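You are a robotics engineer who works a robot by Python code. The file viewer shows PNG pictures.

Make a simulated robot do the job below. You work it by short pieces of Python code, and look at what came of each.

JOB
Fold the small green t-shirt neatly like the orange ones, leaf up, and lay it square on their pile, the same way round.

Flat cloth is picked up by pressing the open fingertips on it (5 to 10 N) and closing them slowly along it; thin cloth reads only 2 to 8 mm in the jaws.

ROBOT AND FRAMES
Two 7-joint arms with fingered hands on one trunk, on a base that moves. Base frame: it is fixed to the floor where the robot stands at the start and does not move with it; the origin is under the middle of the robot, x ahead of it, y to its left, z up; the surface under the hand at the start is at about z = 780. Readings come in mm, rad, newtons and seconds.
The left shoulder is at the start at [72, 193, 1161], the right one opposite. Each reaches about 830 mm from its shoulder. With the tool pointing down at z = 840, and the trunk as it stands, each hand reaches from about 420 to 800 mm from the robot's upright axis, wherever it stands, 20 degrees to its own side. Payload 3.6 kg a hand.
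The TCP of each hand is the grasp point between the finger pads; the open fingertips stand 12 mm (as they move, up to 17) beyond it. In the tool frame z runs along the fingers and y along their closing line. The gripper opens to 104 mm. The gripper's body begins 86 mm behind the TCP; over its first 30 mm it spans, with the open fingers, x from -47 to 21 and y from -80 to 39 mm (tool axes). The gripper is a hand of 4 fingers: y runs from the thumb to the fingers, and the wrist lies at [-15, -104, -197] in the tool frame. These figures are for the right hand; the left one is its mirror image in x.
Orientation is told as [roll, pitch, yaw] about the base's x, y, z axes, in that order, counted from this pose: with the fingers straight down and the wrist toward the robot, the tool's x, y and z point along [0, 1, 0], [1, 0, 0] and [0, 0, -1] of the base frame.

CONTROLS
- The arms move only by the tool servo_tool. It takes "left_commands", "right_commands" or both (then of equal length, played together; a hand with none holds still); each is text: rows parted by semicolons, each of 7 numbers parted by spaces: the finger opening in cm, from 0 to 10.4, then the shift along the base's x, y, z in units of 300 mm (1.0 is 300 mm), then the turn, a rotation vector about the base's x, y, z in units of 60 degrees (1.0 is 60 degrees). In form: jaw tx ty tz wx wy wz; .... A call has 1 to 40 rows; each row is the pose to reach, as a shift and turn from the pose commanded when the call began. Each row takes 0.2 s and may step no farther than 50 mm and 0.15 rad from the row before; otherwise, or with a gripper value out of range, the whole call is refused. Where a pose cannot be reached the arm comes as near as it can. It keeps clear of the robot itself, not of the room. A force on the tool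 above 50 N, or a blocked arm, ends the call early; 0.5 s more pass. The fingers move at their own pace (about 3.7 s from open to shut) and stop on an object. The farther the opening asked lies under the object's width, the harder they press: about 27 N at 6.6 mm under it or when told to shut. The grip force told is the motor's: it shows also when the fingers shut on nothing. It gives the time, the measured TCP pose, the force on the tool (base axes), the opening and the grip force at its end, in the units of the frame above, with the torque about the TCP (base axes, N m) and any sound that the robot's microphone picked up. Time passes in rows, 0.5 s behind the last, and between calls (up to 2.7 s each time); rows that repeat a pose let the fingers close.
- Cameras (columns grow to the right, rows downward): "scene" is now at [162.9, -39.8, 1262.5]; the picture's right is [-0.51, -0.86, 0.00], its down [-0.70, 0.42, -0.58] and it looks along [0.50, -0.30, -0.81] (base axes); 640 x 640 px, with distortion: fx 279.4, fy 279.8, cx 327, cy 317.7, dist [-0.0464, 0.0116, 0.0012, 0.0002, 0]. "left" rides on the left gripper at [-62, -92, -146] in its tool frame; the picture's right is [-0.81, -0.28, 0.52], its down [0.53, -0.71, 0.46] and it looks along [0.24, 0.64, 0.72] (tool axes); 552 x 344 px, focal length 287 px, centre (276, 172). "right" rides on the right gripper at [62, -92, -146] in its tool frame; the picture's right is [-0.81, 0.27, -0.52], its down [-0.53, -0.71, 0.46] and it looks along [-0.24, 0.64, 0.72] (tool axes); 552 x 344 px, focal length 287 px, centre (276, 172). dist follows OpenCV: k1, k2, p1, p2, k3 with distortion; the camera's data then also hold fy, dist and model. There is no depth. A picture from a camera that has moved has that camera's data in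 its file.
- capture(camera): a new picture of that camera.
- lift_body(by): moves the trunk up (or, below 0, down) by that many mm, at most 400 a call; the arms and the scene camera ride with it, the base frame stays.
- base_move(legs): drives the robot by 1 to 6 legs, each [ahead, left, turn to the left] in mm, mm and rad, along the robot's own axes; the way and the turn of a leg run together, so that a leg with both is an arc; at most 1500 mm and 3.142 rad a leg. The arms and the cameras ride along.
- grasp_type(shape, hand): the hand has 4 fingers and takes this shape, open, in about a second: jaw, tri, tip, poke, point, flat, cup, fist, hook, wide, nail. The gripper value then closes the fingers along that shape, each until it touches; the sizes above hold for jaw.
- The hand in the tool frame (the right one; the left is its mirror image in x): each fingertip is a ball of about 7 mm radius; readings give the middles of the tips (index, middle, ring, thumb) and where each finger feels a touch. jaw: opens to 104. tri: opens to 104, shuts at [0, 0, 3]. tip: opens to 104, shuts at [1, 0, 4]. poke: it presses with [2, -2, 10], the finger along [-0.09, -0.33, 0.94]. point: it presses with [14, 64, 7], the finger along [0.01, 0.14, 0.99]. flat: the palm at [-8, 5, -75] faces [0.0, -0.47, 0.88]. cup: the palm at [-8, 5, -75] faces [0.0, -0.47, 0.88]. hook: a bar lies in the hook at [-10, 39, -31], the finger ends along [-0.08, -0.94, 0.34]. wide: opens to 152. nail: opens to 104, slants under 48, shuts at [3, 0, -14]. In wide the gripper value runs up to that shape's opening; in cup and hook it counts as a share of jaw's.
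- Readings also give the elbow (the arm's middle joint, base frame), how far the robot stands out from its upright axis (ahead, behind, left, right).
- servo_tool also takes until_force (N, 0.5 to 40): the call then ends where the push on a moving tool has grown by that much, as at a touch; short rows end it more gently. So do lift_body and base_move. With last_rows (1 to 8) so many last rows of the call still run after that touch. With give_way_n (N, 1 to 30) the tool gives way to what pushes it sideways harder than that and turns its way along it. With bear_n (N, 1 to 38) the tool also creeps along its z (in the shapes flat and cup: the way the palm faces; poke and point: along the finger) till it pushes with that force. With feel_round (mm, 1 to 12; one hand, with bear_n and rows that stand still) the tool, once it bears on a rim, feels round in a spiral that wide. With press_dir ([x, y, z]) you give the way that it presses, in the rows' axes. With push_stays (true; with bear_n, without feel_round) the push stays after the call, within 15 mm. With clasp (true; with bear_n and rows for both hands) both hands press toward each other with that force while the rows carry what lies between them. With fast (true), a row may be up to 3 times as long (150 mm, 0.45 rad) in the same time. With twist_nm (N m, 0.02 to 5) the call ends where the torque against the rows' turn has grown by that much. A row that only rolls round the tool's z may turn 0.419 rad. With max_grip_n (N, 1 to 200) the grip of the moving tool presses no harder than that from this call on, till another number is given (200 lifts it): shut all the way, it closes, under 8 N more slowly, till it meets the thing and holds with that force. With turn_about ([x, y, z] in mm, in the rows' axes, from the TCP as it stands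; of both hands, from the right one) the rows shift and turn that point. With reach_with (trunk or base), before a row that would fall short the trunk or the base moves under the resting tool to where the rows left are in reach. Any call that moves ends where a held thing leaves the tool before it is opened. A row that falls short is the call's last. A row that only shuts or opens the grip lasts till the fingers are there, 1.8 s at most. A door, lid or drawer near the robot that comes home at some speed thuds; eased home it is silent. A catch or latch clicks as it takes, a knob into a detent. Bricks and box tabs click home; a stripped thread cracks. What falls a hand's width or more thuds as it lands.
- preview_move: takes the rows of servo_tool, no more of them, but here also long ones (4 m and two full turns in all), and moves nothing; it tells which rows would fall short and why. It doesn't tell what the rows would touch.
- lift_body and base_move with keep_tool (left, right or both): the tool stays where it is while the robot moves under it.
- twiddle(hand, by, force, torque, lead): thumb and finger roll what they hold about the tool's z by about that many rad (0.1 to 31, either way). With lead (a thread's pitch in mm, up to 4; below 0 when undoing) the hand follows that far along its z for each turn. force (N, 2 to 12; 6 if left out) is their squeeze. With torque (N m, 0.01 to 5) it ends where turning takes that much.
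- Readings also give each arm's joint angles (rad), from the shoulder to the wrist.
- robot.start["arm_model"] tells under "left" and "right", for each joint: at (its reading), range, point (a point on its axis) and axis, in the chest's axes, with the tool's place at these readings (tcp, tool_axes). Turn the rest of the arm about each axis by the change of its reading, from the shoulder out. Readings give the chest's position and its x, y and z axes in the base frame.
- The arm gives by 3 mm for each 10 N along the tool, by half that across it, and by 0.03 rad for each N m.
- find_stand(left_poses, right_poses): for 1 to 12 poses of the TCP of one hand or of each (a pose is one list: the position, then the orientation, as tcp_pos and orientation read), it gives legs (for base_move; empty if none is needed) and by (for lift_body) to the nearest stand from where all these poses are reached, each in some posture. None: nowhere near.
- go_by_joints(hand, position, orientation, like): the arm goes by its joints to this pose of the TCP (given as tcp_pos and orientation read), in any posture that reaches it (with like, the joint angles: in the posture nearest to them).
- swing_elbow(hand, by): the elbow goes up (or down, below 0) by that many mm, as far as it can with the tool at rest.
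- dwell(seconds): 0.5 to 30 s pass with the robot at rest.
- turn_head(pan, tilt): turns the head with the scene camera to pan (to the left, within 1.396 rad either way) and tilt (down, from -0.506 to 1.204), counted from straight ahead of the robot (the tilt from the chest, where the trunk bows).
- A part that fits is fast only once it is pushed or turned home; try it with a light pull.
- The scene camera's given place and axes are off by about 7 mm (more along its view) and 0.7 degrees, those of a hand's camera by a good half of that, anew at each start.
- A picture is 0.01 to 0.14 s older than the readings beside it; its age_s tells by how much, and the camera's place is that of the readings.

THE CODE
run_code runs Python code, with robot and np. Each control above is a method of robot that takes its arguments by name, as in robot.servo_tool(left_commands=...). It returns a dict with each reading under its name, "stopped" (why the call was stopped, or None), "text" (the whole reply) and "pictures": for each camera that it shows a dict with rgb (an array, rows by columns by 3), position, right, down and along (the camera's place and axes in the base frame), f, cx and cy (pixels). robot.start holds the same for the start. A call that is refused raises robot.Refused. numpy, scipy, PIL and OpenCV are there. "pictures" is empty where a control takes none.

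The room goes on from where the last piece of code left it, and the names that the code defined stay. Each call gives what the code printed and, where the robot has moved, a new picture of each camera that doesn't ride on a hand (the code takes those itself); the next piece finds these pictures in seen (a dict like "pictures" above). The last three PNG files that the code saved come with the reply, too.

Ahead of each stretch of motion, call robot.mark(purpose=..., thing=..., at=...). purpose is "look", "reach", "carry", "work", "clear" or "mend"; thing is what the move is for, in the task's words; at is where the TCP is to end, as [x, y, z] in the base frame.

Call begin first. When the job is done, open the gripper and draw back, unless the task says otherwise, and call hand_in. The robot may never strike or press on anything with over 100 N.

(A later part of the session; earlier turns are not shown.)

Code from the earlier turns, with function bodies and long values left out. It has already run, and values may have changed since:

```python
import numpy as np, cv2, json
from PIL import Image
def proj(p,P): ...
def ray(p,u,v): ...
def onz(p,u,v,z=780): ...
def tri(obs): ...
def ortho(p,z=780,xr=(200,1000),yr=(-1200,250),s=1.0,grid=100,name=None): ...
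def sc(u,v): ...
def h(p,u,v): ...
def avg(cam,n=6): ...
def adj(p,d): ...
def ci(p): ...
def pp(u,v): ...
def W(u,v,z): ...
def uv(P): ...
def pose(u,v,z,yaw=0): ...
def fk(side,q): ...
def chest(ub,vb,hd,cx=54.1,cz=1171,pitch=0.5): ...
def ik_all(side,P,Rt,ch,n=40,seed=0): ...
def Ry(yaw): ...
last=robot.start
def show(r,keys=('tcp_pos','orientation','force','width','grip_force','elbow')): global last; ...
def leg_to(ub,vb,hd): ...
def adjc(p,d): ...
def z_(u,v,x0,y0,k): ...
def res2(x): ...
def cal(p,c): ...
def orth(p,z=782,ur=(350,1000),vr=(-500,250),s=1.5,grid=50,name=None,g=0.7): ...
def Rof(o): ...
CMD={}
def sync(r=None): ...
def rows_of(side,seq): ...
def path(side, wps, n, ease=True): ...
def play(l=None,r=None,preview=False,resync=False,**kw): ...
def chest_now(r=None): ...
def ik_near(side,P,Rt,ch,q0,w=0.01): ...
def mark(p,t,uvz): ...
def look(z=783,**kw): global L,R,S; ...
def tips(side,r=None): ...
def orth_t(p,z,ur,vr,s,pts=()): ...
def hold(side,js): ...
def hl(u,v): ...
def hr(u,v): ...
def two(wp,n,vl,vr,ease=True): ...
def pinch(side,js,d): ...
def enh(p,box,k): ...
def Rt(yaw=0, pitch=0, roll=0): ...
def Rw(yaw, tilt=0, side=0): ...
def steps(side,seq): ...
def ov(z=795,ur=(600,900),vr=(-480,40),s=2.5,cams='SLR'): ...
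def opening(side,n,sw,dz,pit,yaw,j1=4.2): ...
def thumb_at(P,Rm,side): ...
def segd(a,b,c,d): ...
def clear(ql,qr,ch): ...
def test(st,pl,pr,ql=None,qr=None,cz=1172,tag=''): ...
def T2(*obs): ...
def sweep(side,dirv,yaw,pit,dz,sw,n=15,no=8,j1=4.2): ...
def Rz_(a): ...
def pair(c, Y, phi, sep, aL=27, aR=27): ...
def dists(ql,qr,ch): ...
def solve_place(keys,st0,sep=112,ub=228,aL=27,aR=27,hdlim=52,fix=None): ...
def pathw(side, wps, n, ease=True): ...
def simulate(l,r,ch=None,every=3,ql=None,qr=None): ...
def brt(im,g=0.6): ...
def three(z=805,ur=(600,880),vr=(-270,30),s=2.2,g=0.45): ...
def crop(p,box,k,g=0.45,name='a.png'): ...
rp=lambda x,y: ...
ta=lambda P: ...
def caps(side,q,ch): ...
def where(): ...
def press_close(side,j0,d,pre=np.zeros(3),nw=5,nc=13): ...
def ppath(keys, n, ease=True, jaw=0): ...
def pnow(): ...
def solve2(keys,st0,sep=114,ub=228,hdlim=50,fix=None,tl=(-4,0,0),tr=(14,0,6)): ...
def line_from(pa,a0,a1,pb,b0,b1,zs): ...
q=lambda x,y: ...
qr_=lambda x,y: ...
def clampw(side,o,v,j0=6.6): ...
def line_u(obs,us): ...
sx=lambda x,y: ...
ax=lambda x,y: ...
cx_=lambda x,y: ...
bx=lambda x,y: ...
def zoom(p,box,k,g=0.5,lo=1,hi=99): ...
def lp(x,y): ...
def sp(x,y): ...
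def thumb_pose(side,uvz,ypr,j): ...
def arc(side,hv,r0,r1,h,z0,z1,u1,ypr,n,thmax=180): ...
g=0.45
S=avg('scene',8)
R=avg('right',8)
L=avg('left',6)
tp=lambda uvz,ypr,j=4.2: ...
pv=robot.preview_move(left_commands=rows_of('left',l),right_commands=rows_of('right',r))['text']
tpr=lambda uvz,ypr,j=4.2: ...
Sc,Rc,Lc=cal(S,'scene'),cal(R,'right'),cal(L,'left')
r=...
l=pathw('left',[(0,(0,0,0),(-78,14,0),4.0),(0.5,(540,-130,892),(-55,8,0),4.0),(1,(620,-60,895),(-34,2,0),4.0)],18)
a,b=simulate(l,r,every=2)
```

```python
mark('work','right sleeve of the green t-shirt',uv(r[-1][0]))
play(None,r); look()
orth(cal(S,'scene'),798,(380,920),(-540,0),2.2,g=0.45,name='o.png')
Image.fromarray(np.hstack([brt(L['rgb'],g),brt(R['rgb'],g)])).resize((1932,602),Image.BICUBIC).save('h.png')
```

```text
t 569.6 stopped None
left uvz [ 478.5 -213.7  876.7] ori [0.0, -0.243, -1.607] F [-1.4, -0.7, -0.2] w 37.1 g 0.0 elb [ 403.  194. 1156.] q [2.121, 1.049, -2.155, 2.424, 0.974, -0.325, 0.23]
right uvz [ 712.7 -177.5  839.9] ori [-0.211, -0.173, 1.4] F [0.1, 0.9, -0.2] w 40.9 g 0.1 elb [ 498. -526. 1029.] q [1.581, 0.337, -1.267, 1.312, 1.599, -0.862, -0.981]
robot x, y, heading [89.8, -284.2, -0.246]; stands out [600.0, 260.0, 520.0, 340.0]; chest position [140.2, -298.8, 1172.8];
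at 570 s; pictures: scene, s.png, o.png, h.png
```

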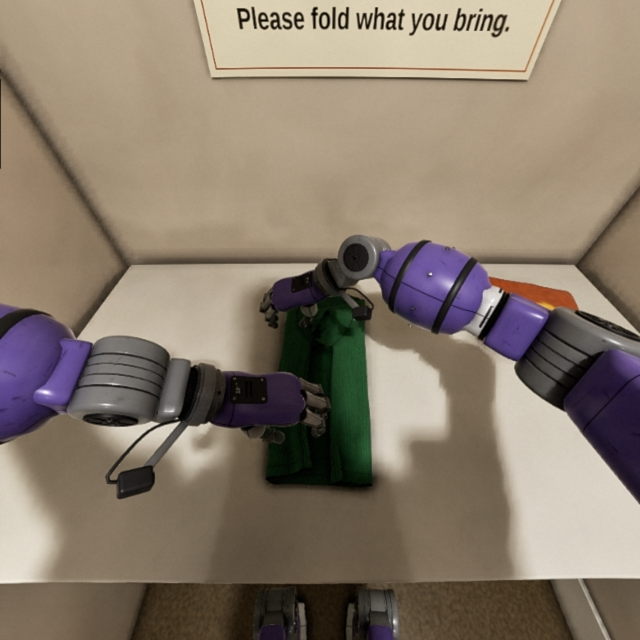

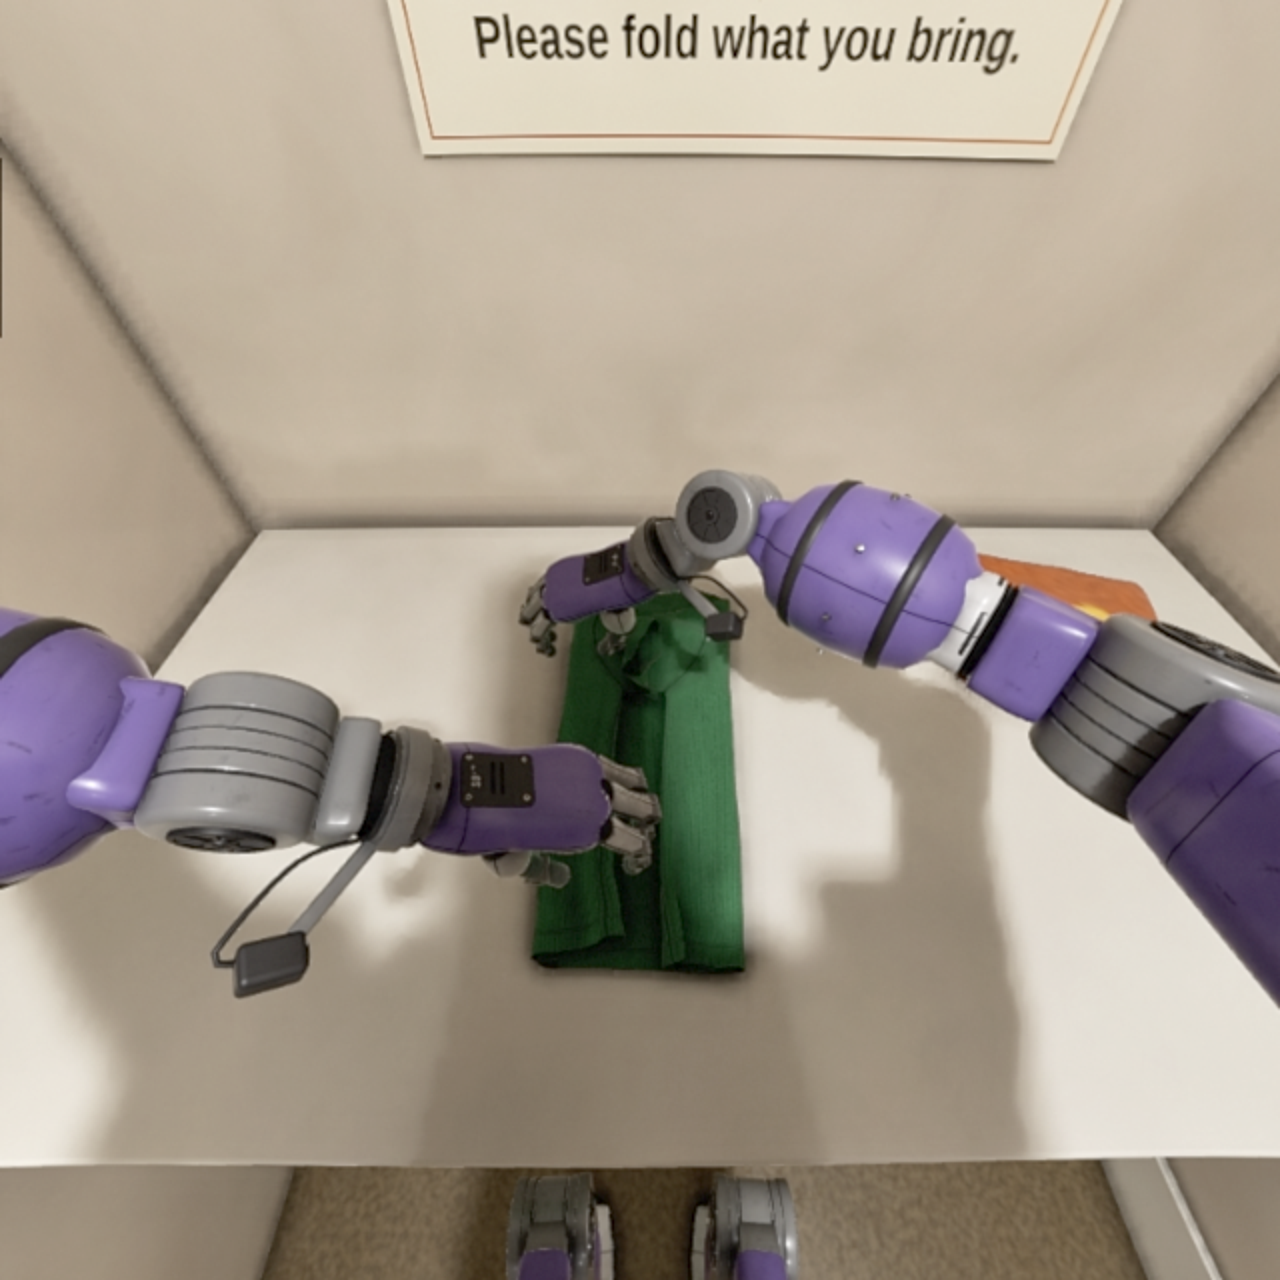

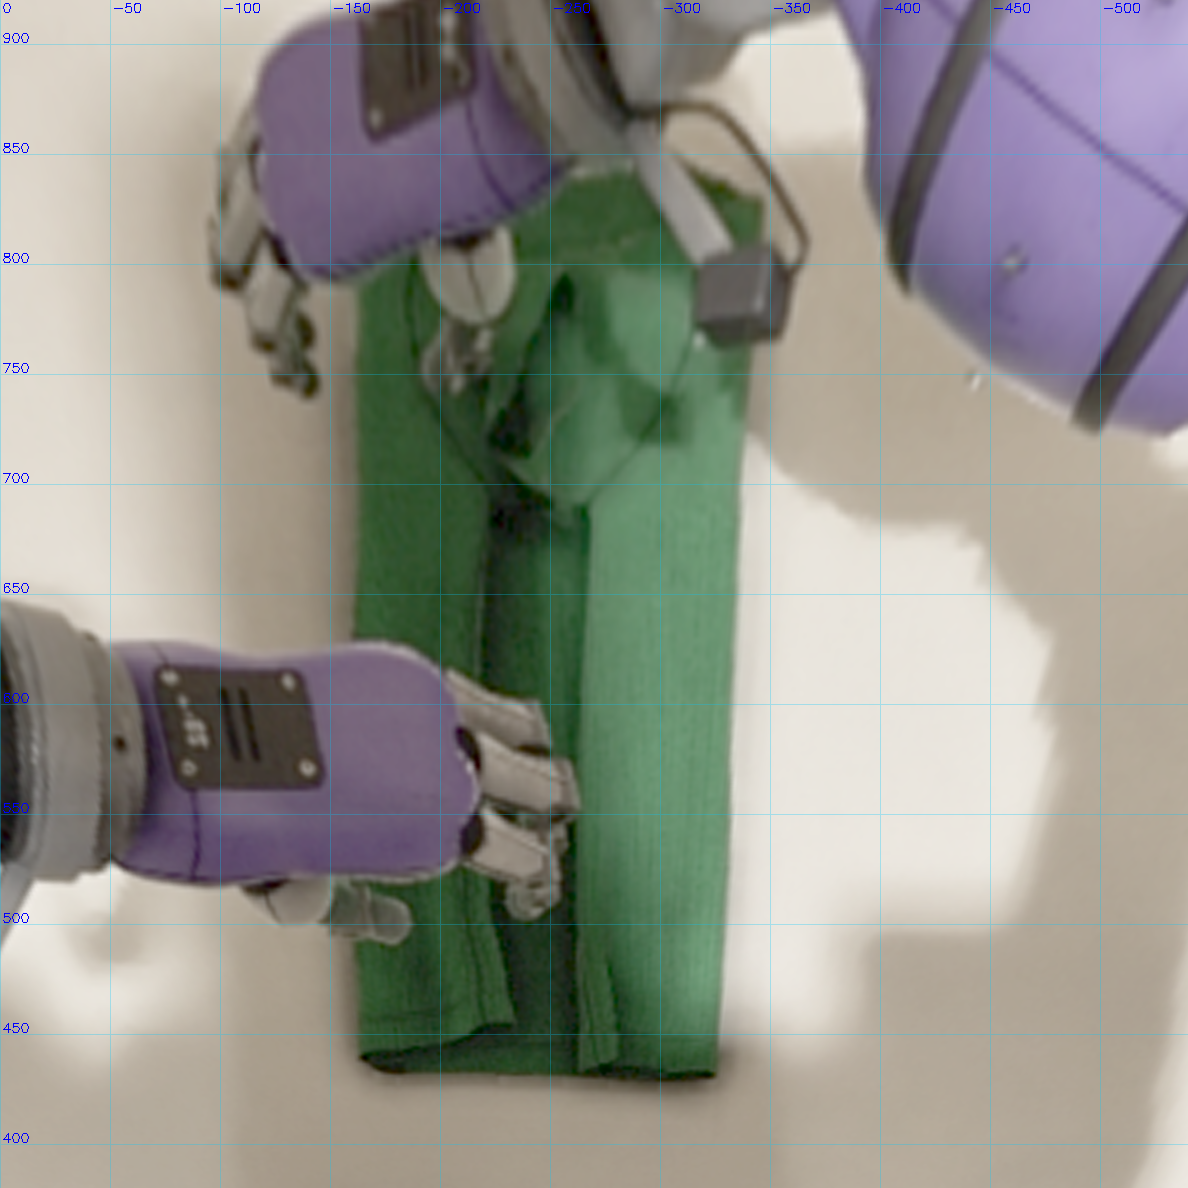

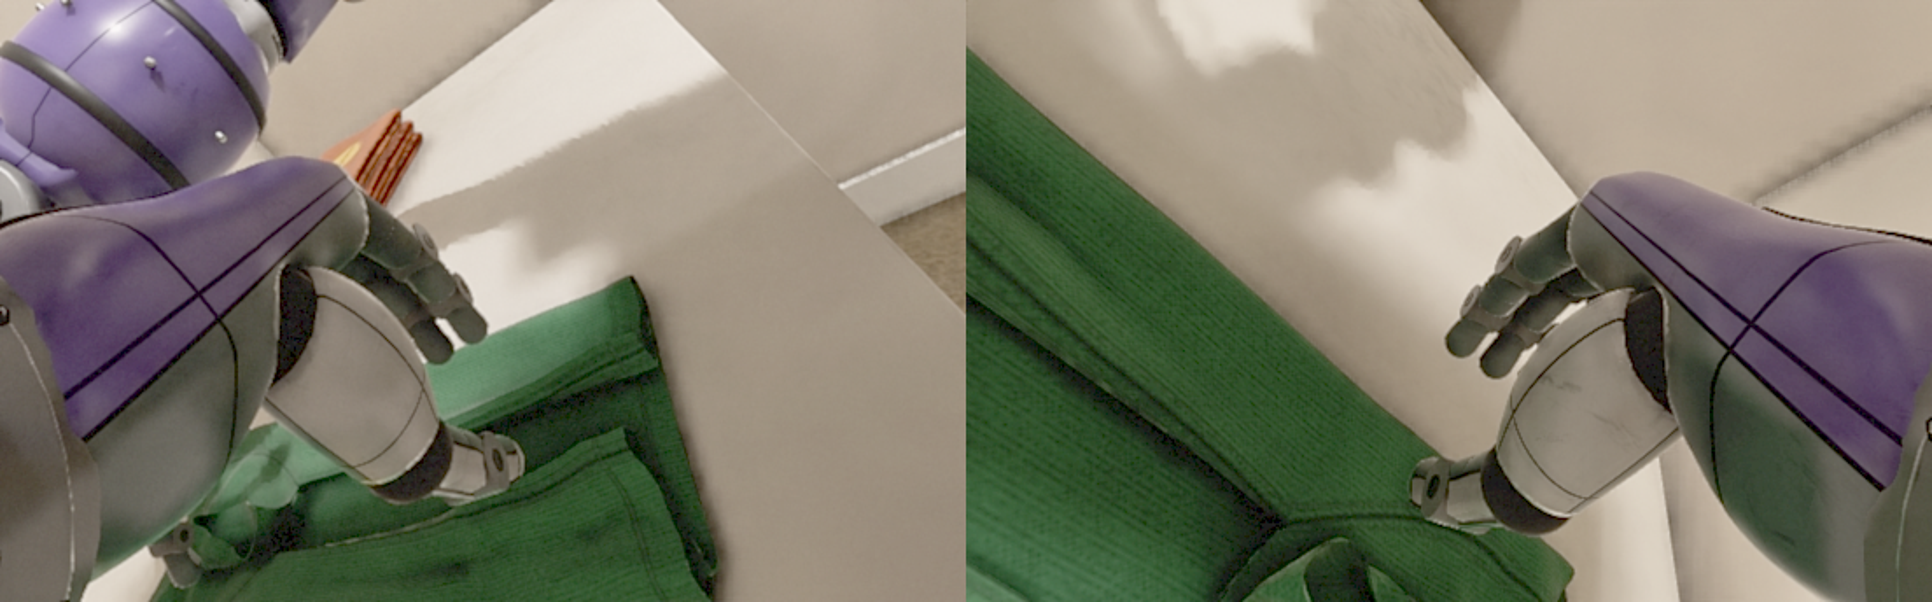

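```python
S=avg('scene',10); L=avg('left',8)
A=zoom(S,(295,295,365,355),14); B=zoom(L,(80,230,200,335),8)
Image.fromarray(np.hstack([A,B])).save('c.png')
```

```text
at 570 s; pictures: c.png
```

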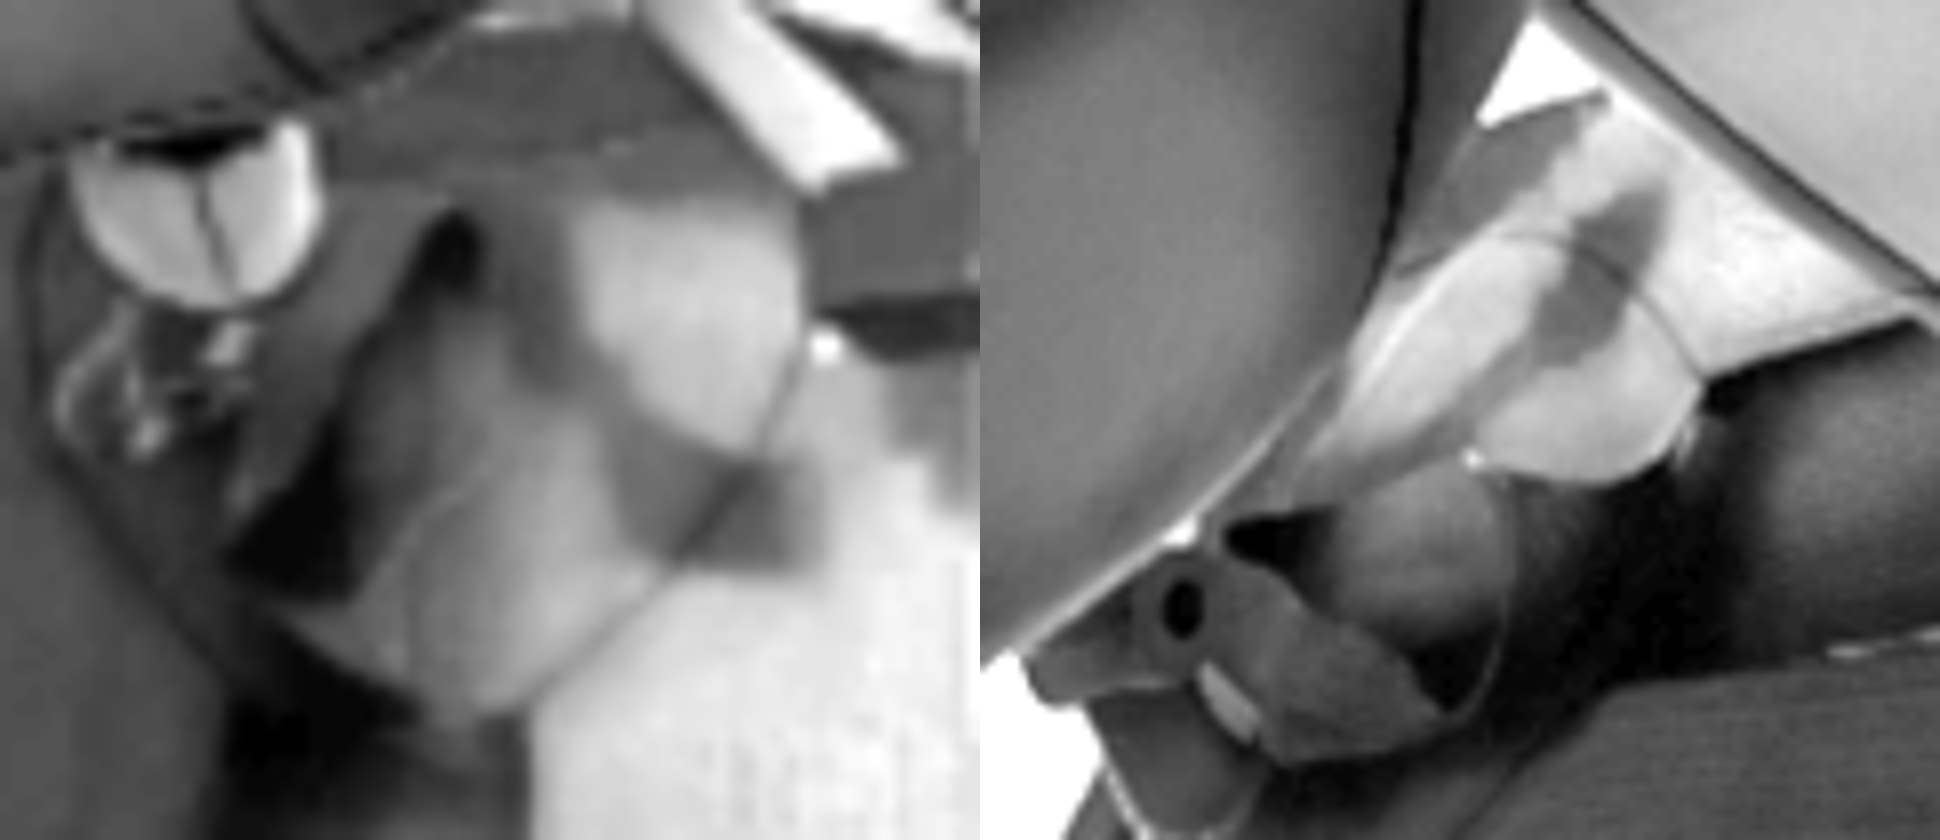

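```python
r=pathw('right',[(0,(0,0,0),(94,10,-12),4.2),(0.55,*tpr((745,-270,850),(100,12,-14))),(1,*tpr((756,-303,832),(102,14,-14)))],8)
mark('mend','right sleeve of the green t-shirt',uv(r[-1][0]))
play(None,r); S=avg('scene',8); R=avg('right',6); L=avg('left',4)
Sc,Rc,Lc=cal(S,'scene'),cal(R,'right'),cal(L,'left')
Image.fromarray(np.hstack([orth(p,812,(650,860),(-370,-180),3.3,grid=20,g=0.45) for p in(Sc,Rc,Lc)])).save('a.png')
Image.fromarray(zoom(R,(120,120,320,320),5)).save('c.png')
```

```text
t 571.7 stopped None
left uvz [ 478.6 -213.7  876.8] ori [0.0, -0.243, -1.607] F [-1.3, -0.7, -0.2] w 37.1 g 0.0 elb [ 403.  194. 1156.] q [2.121, 1.051, -2.155, 2.424, 0.974, -0.325, 0.23]
right uvz [ 749.2 -277.1  838.3] ori [-0.244, -0.243, 1.538] F [-0.2, 1.1, 0.2] w 40.9 g 0.0 elb [ 487. -552. 1025.] q [1.534, 0.417, -1.07, 1.065, 1.866, -1.117, -1.522]
robot x, y, heading [89.8, -284.2, -0.246]; stands out [640.0, 260.0, 520.0, 370.0]; chest position [140.3, -298.9, 1172.8];
at 572 s; pictures: scene, a.png, c.png
```

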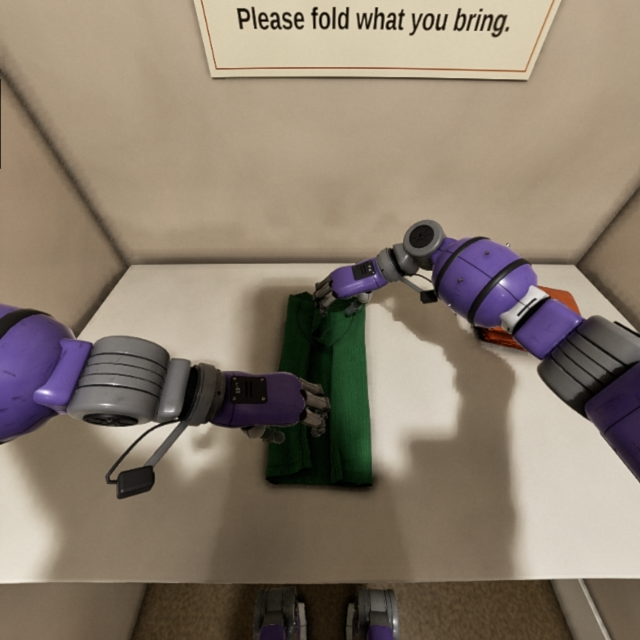

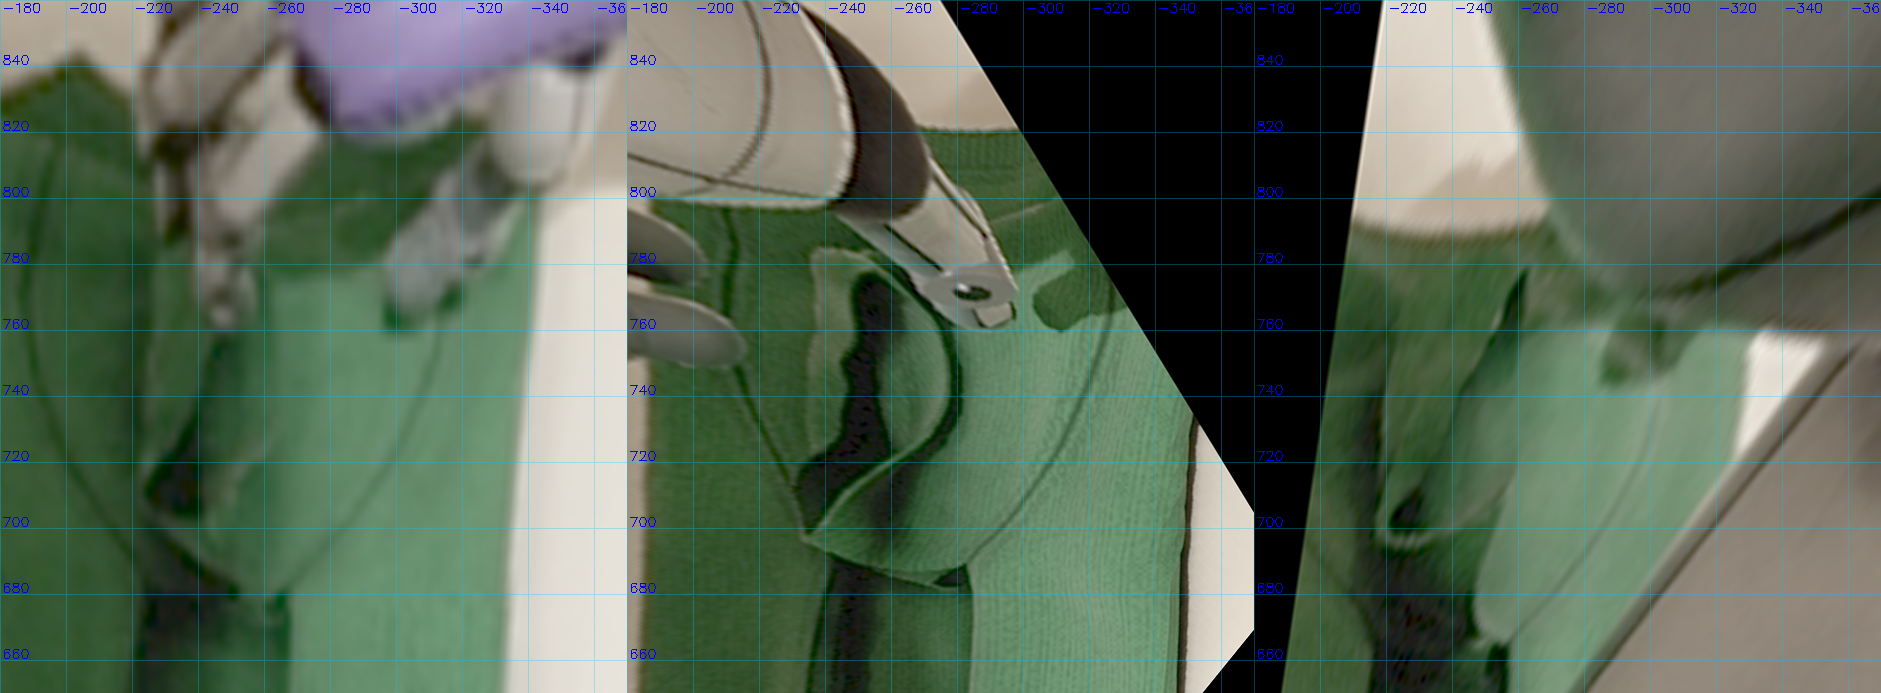

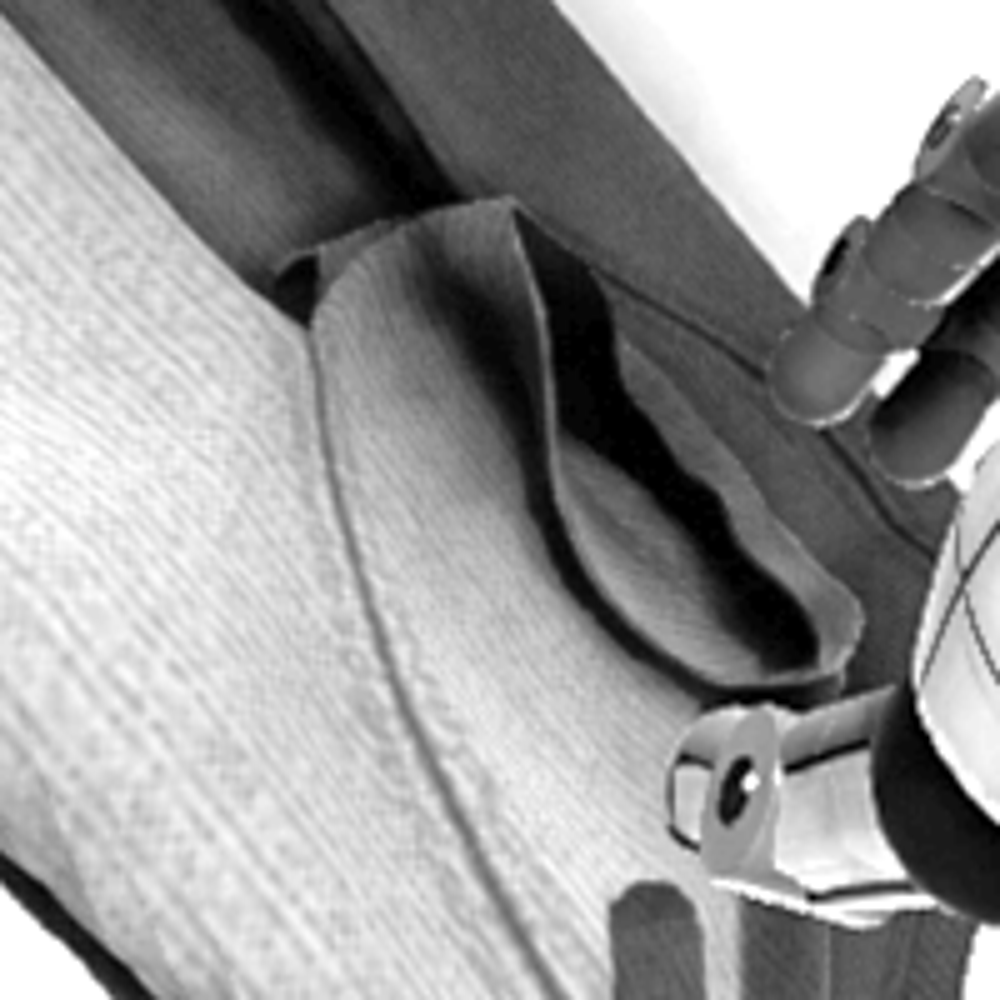

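```python
r=pathw('right',[(0,(0,0,0),(102,14,-14),4.2),(0.2,*tpr((764,-296,801.5),(100,15,-14))),(0.32,*tpr((763,-280,801.5),(100,15,-14))),(0.55,*tpr((760,-248,804),(100,15,-14))),(0.83,*tpr((752,-196,806),(98,14,-14))),(1,*tpr((750,-192,838),(92,10,-12)))],18,ease=False)
print(steps('right',r)); simulate(hold('left',[4]*18),r,every=6)
play(None,r); S=avg('scene',8); R=avg('right',4); L=avg('left',6)
A=zoom(S,(290,295,365,355),14); B=zoom(L,(80,230,200,335),8)
Image.fromarray(np.hstack([A,B])).save('c.png')
orth(cal(S,'scene'),798,(380,920),(-540,0),2.2,g=0.45,name='o.png')
```

```text
(np.float64(13.52608470187683), 0.052804688790092806)
0 0.0 [ 2.1  1.  -2.1  2.4  1.  -0.3  0.2] 0.0 [ 1.5  0.4 -1.1  1.   1.9 -1.1 -1.6] arm-arm 189 fing/palm vl 249 vr -602 umax 805 zmin 911
6 0.0 [ 2.1  1.  -2.1  2.4  1.  -0.3  0.2] 0.0 [ 1.5  0.3 -1.1  0.9  1.9 -1.  -1.6] arm-arm 185 fing/palm vl 249 vr -577 umax 805 zmin 893
12 0.0 [ 2.1  1.  -2.1  2.4  1.  -0.3  0.2] 0.0 [ 1.5  0.2 -1.1  1.   1.8 -1.  -1.4] arm-arm 154 fing/fore vl 249 vr -546 umax 796 zmin 897
17 0.0 [ 2.1  1.  -2.1  2.4  1.  -0.3  0.2] 0.0 [ 1.6  0.2 -1.2  1.1  1.6 -0.9 -1.1] arm-arm 135 fing/cam vl 249 vr -547 umax 789 zmin 936
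t 575.7 stopped None
left uvz [ 478.6 -213.6  876.8] ori [0.0, -0.243, -1.607] F [-1.3, -0.7, -0.3] w 37.1 g 0.2 elb [ 403.  194. 1156.] q [2.122, 1.051, -2.155, 2.424, 0.974, -0.325, 0.23]
right uvz [ 748.6 -165.1  843.1] ori [-0.208, -0.168, 1.358] F [0.0, 0.8, 0.1] w 40.9 g 0.1 elb [ 510. -492. 1039.] q [1.628, 0.227, -1.262, 1.101, 1.644, -0.873, -1.051]
robot x, y, heading [89.8, -284.2, -0.246]; stands out [630.0, 260.0, 520.0, 310.0]; chest position [140.2, -298.8, 1172.7];
at 576 s; pictures: scene, o.png
```

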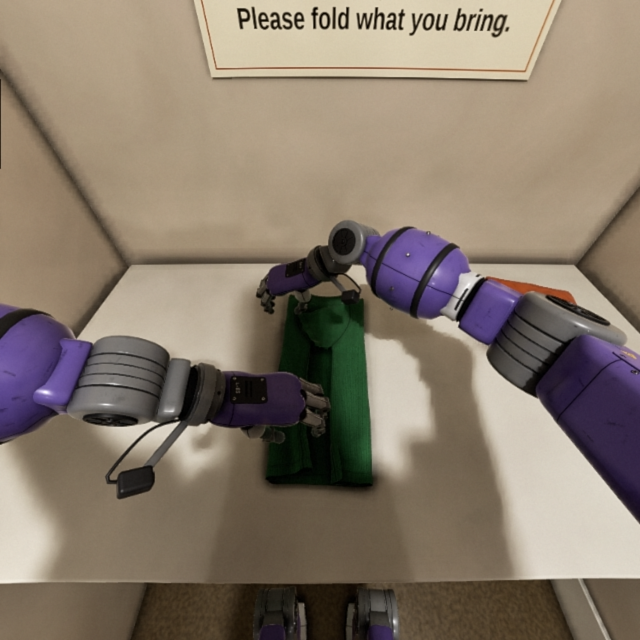

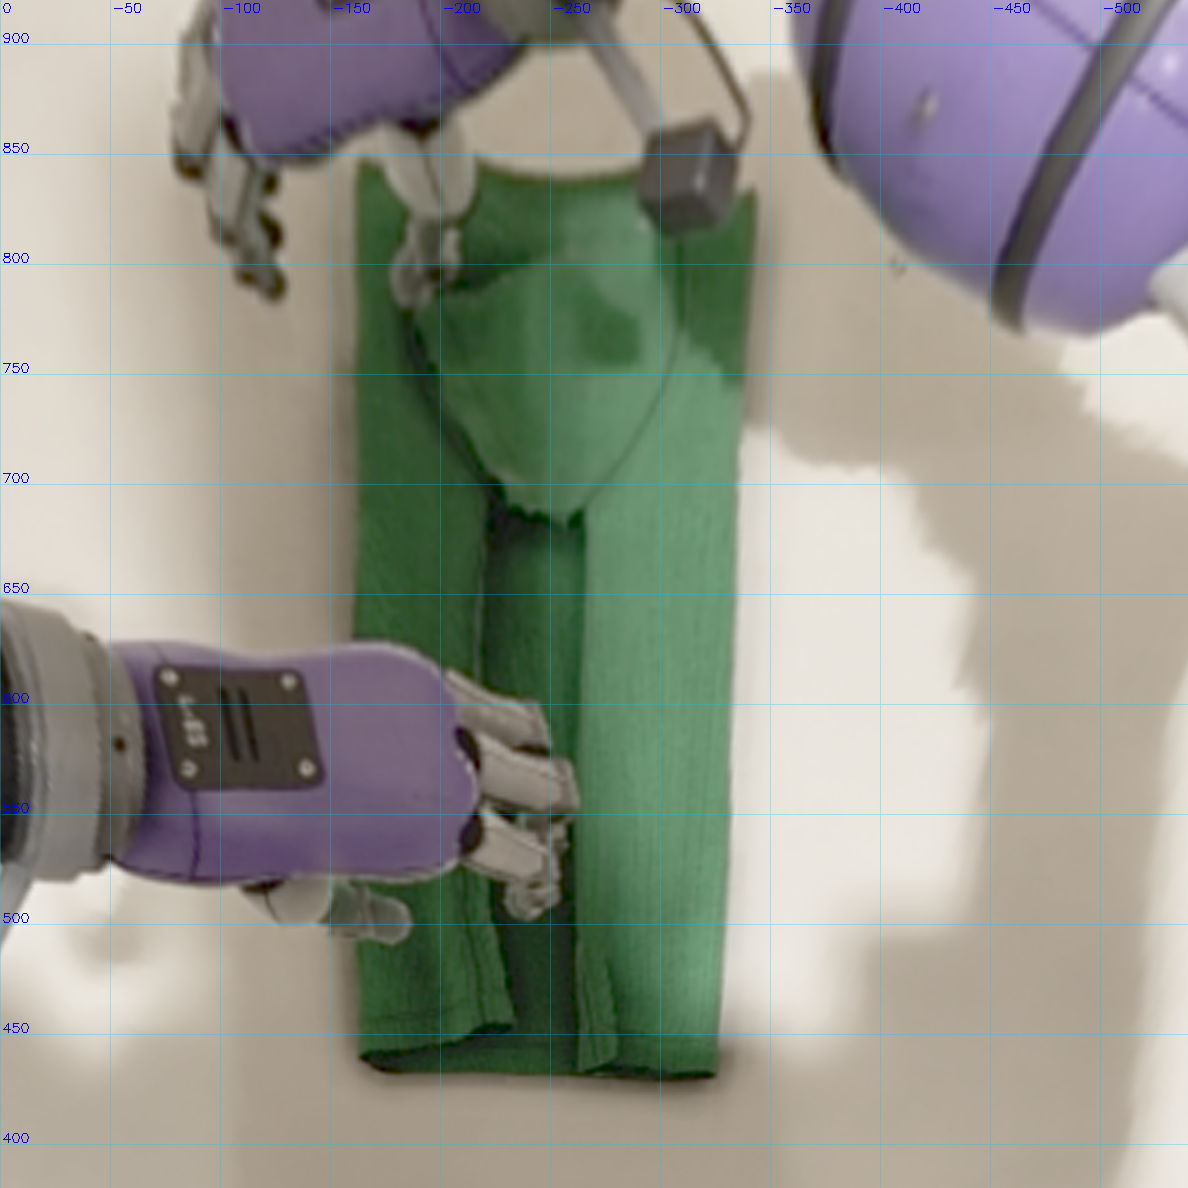

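```python
r=pathw('right',[(0,(0,0,0),(92,10,-12),4.2),(0.45,(790,-285,872),(56,5,-5),4.0),(0.8,(824,-320,860),(26,0,0),3.8),(1,(828,-321,840),(18,0,0),3.8)],18)
l=pathw('left',[(0,(0,0,0),(-78,14,0),4.0),(0.45,(640,-160,890),(-52,6,0),3.9),(0.82,(815,-180,865),(-27,1,0),3.8),(1,(838,-184,840),(-22,0,0),3.8)],18)
print(steps('left',l),steps('right',r)); a,b=simulate(l,r,every=2)
```

```text
(np.float64(39.35072318241274), 0.09393511252921455) (np.float64(18.13141116297395), 0.11761418826187525)
0 0.0 [ 2.2  1.1 -2.2  2.4  1.  -0.3  0.2] 0.0 [ 1.6  0.3 -1.3  1.1  1.6 -0.9 -1. ] arm-arm 132 fing/cam vl 251 vr -558 umax 793 zmin 940
2 0.0 [ 2.2  1.1 -2.2  2.4  1.1 -0.4  0.2] 0.0 [ 1.7  0.3 -1.3  1.2  1.6 -0.8 -0.8] arm-arm 127 fing/cam vl 254 vr -582 umax 804 zmin 950
4 0.0 [ 2.3  1.1 -2.2  2.3  1.2 -0.4  0.3] 0.0 [ 1.7  0.4 -1.3  1.3  1.5 -0.8 -0.6] arm-arm 128 fing/cam vl 252 vr -605 umax 818 zmin 961
6 0.0 [ 2.3  1.  -2.1  2.2  1.2 -0.4  0.3] 0.0 [ 1.7  0.5 -1.3  1.3  1.4 -0.8 -0.4] arm-arm 119 fing/palm vl 241 vr -621 umax 834 zmin 969
8 0.0 [ 2.2  0.9 -2.1  2.   1.2 -0.5  0.5] 0.0 [ 1.7  0.5 -1.3  1.3  1.3 -0.8 -0.1] arm-arm 104 fing/palm vl 217 vr -625 umax 850 zmin 972
10 0.0 [ 2.2  0.7 -2.   1.7  1.2 -0.5  0.6] 0.0 [ 1.7  0.5 -1.3  1.3  1.2 -0.9  0.1] arm-arm 87 fing/palm vl 171 vr -619 umax 868 zmin 971
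12 0.0 [ 2.1  0.5 -2.   1.4  1.3 -0.6  0.6] 0.0 [ 1.7  0.4 -1.3  1.2  1.1 -0.9  0.3] arm-arm 81 fing/fing vl 123 vr -610 umax 880 zmin 967
14 0.0 [ 2.1  0.4 -2.   1.2  1.4 -0.6  0.6] 0.0 [ 1.7  0.4 -1.3  1.2  1.  -0.9  0.5] arm-arm 69 cam/cam vl 96 vr -606 umax 884 zmin 959
16 0.0 [ 2.1  0.4 -2.   1.1  1.4 -0.6  0.6] 0.0 [ 1.7  0.4 -1.3  1.2  0.9 -0.9  0.5] arm-arm 56 cam/cam vl 81 vr -602 umax 894 zmin 949
17 0.0 [ 2.   0.4 -2.   1.1  1.4 -0.6  0.6] 0.0 [ 1.7  0.4 -1.4  1.2  0.9 -0.9  0.6] arm-arm 52 cam/cam vl 78 vr -600 umax 896 zmin 945
at 576 s; pictures: none, as the robot has not moved
```

```python
mark('reach','shoulder corners of the green t-shirt',(838,-184,840))
play(l,r); look()
Sc,Rc,Lc=cal(S,'scene'),cal(R,'right'),cal(L,'left')
Image.fromarray(np.hstack([orth(p,792,(740,900),(-370,-130),2.7,grid=20,g=0.45) for p in(Sc,Lc,Rc)])).save('a.png')
Image.fromarray(np.hstack([brt(L['rgb'],g),brt(R['rgb'],g)])).resize((1932,602),Image.BICUBIC).save('h.png'); print(tips('left').round(),tips('right').round())
```

```text
t 579.7 stopped None
left uvz [ 837.4 -182.4  836.4] ori [-0.002, 0.003, -0.628] F [-1.4, -0.3, -0.1] w 36.8 g 0.1 elb [ 526.   24. 1141.] q [2.03, 0.368, -1.986, 1.105, 1.389, -0.586, 0.559]
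right uvz [ 827.3 -321.   836.5] ori [0.007, 0.005, 0.075] F [0.0, 0.5, -0.4] w 38.0 g 0.1 elb [ 507. -545. 1066.] q [1.716, 0.403, -1.379, 1.18, 0.934, -0.922, 0.56]
robot x, y, heading [89.8, -284.2, -0.246]; stands out [750.0, 260.0, 360.0, 360.0]; chest position [140.2, -298.8, 1173.3]; 
[[ 859. -198.  832.]
 [ 865. -182.  832.]
 [ 873. -166.  837.]
 [ 812. -171.  834.]] [[ 850. -307.  832.]
 [ 856. -323.  832.]
 [ 861. -338.  836.]
 [ 801. -329.  833.]]
at 580 s; pictures: scene, s.png, a.png, h.png
```

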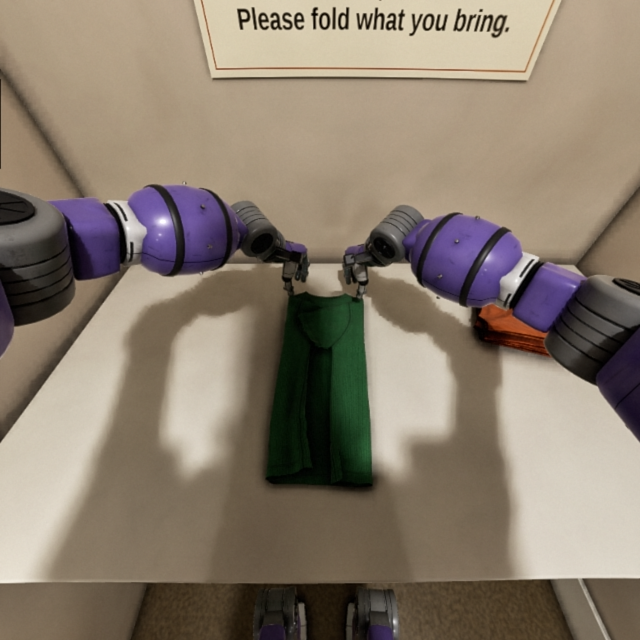

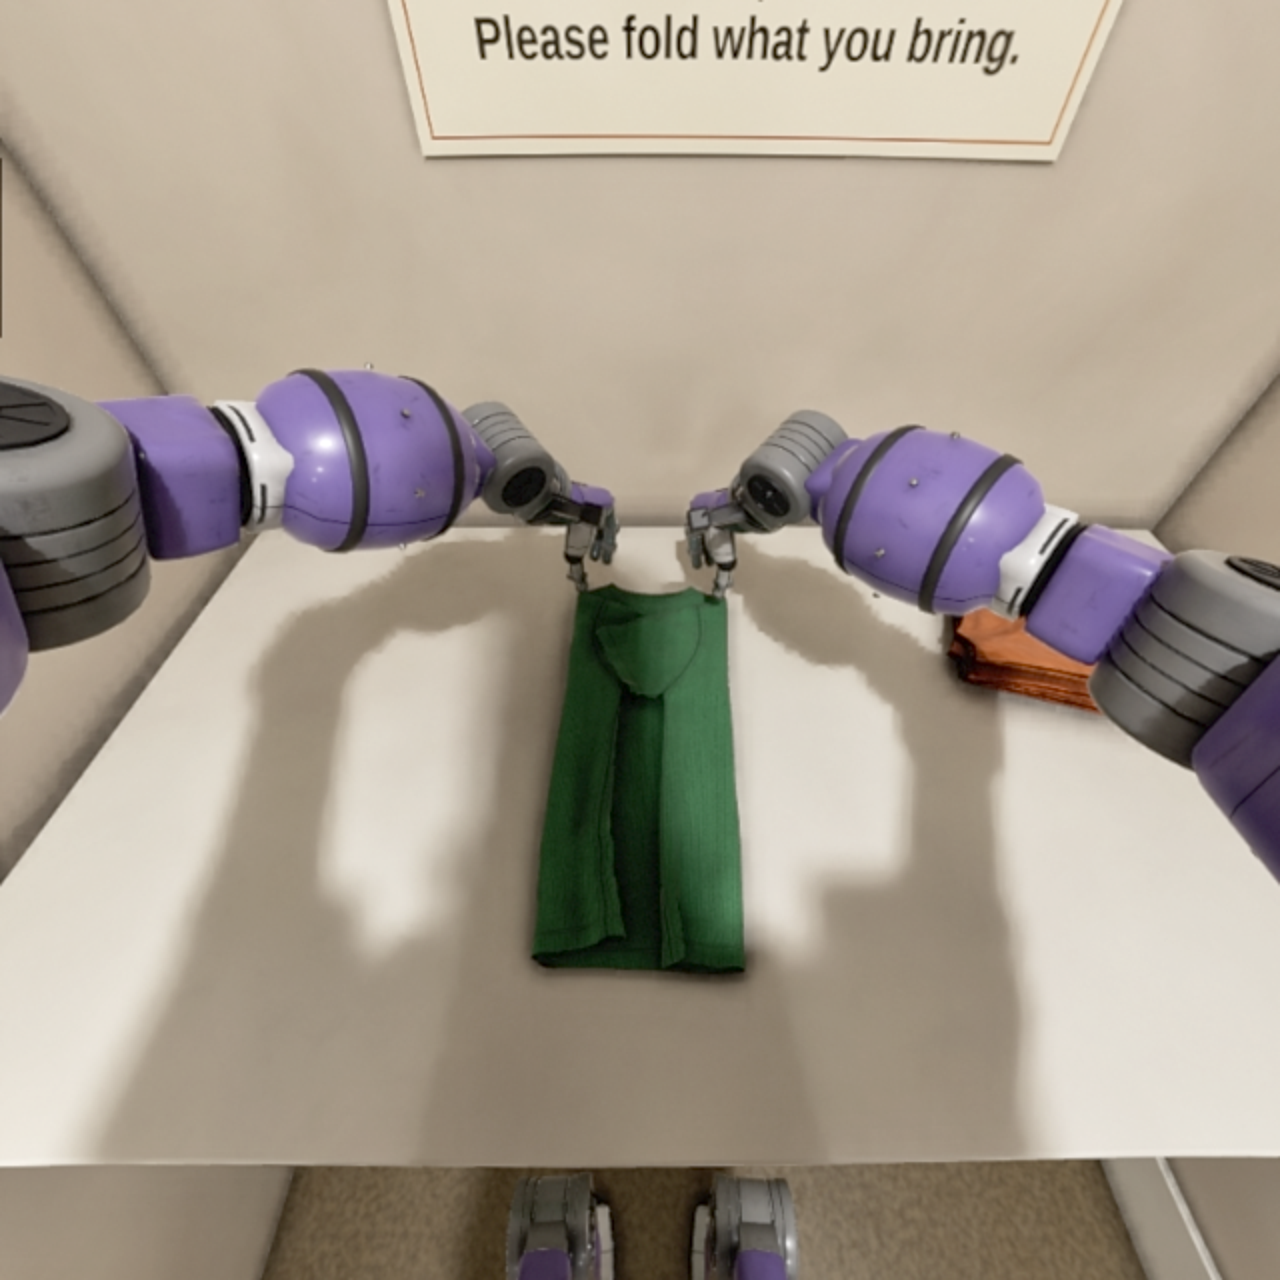

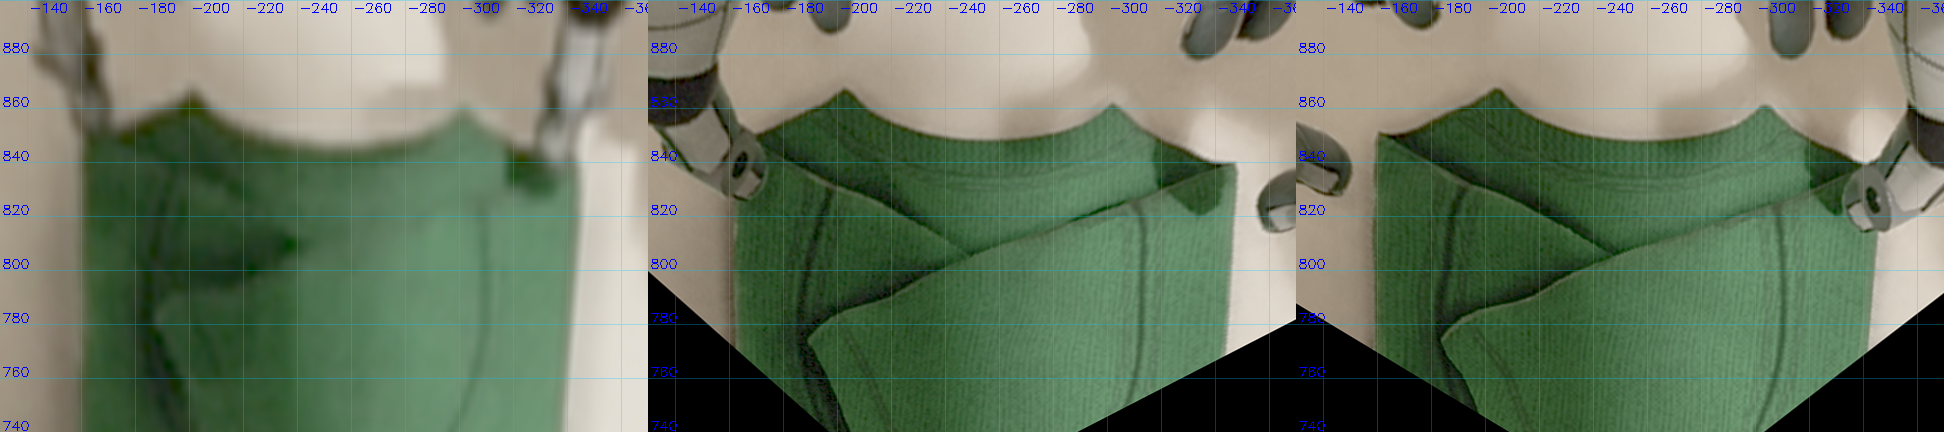

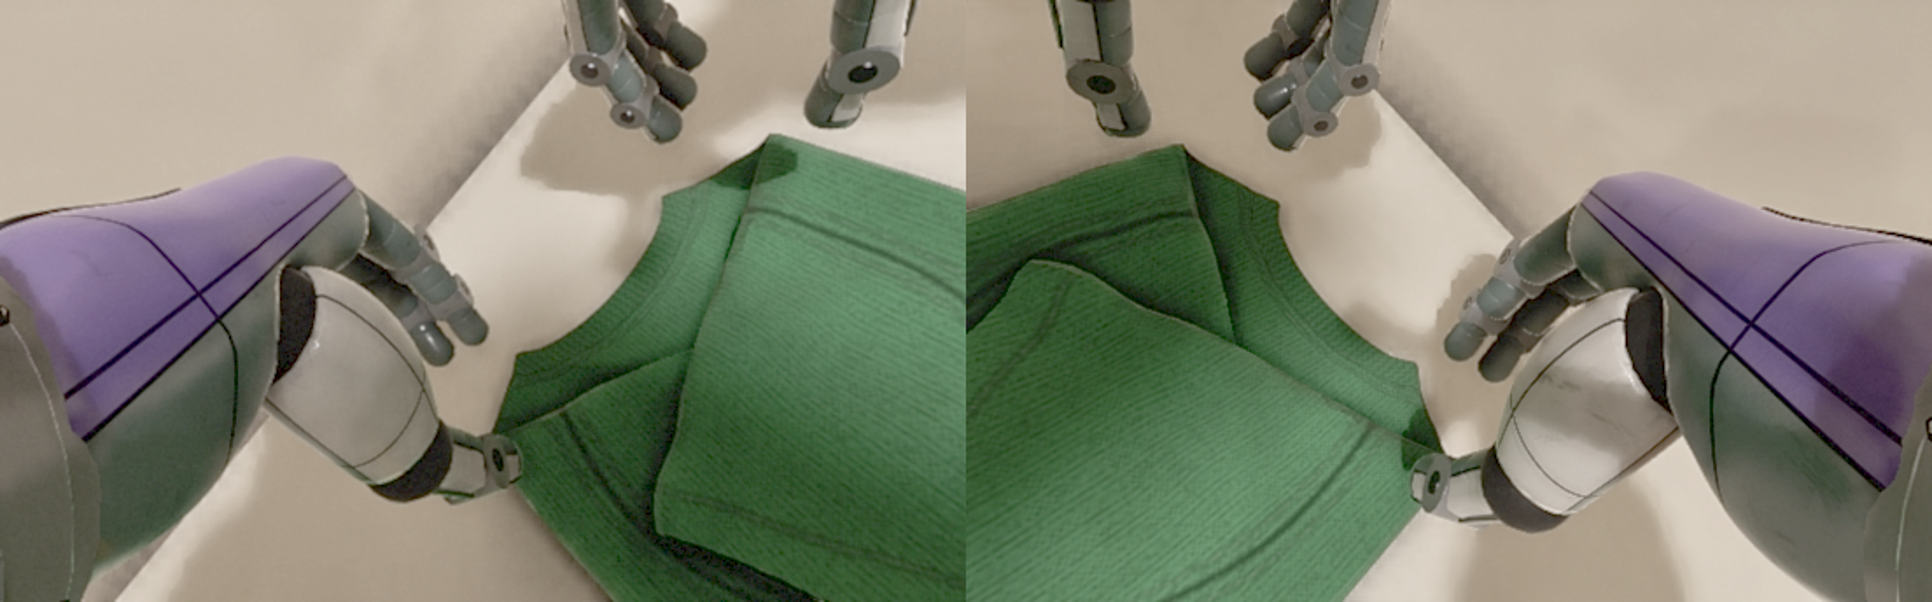

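```python
l=pathw('left',[(0,(0,0,0),(-22,0,0),3.8),(1,(840,-180.5,800),(-14,-3,0),3.8)],6)
r=pathw('right',[(0,(0,0,0),(18,0,0),3.8),(1,(828.5,-326.5,800),(10,-3,0),3.8)],6)
simulate(l,r,every=5)
mark('reach','shoulder corners of the green t-shirt',(815,-175,794))
play(l,r); print(tips('left').round(),tips('right').round())
play(press_close('left',3.8,-26,nw=3,nc=10),press_close('right',3.8,-26,nw=3,nc=10),bear_n=7)
for s in('left','right'): CMD[s]=(np.array(last[s+'_tcp_pos']),CMD[s][1])
look(); print(tips('left').round(),tips('right').round())
Sc,Rc,Lc=cal(S,'scene'),cal(R,'right'),cal(L,'left')
orth(Sc,795,(380,920),(-540,0),2.2,g=0.45,name='o.png')
Image.fromarray(np.hstack([brt(L['rgb'],g),brt(R['rgb'],g)])).resize((1932,602),Image.BICUBIC).save('h.png')
```

```text
0 0.0 [ 2.   0.4 -2.   1.1  1.4 -0.6  0.6] 0.0 [ 1.7  0.4 -1.4  1.2  0.9 -0.9  0.6] arm-arm 49 cam/cam vl 76 vr -599 umax 896 zmin 941
5 0.0 [ 2.   0.3 -2.   1.   1.3 -0.6  0.7] 0.0 [ 1.7  0.3 -1.4  1.1  0.9 -0.9  0.7] arm-arm 25 cam/cam vl 54 vr -580 umax 897 zmin 909
t 581.4 stopped None
left uvz [ 839.2 -179.1  797.2] ori [-0.002, 0.058, -0.494] F [-1.3, -0.5, -0.1] w 36.8 g 0.1 elb [ 528.   -0. 1117.] q [1.955, 0.29, -1.995, 0.974, 1.353, -0.625, 0.679]
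right uvz [ 828.2 -326.8  797.1] ori [0.007, 0.056, -0.063] F [-0.1, 0.4, 0.1] w 38.0 g 0.1 elb [ 508. -525. 1053.] q [1.681, 0.337, -1.412, 1.061, 0.881, -0.925, 0.688]
robot x, y, heading [89.8, -284.2, -0.246]; stands out [750.0, 260.0, 330.0, 340.0]; chest position [140.1, -298.8, 1173.2]; 
[[ 862. -191.  791.]
 [ 867. -175.  792.]
 [ 872. -158.  796.]
 [ 812. -171.  796.]] [[ 852. -316.  791.]
 [ 856. -333.  791.]
 [ 860. -348.  795.]
 [ 801. -331.  795.]]
t 584.9 stopped None
left uvz [ 814.3 -172.8  793.7] ori [-0.003, 0.051, -0.485] F [0.1, -0.5, 6.8] w 7.8 g 26.8 elb [ 523.   25. 1124.] q [1.979, 0.374, -2.023, 1.161, 1.19, -0.628, 0.878]
right uvz [ 803.8 -331.6  793.8] ori [0.004, 0.051, -0.073] F [0.7, -1.0, 9.3] w 6.4 g 27.3 elb [ 498. -548. 1047.] q [1.649, 0.415, -1.414, 1.225, 0.803, -0.969, 0.794]
robot x, y, heading [89.8, -284.3, -0.246]; stands out [720.0, 260.0, 360.0, 360.0]; chest position [139.0, -298.7, 1173.3]; 
[[ 824. -181.  789.]
 [ 827. -164.  790.]
 [ 827. -147.  794.]
 [ 811. -176.  794.]] [[ 816. -323.  788.]
 [ 814. -341.  791.]
 [ 813. -357.  794.]
 [ 804. -328.  795.]]
at 585 s; pictures: scene, s.png, o.png, h.png
```

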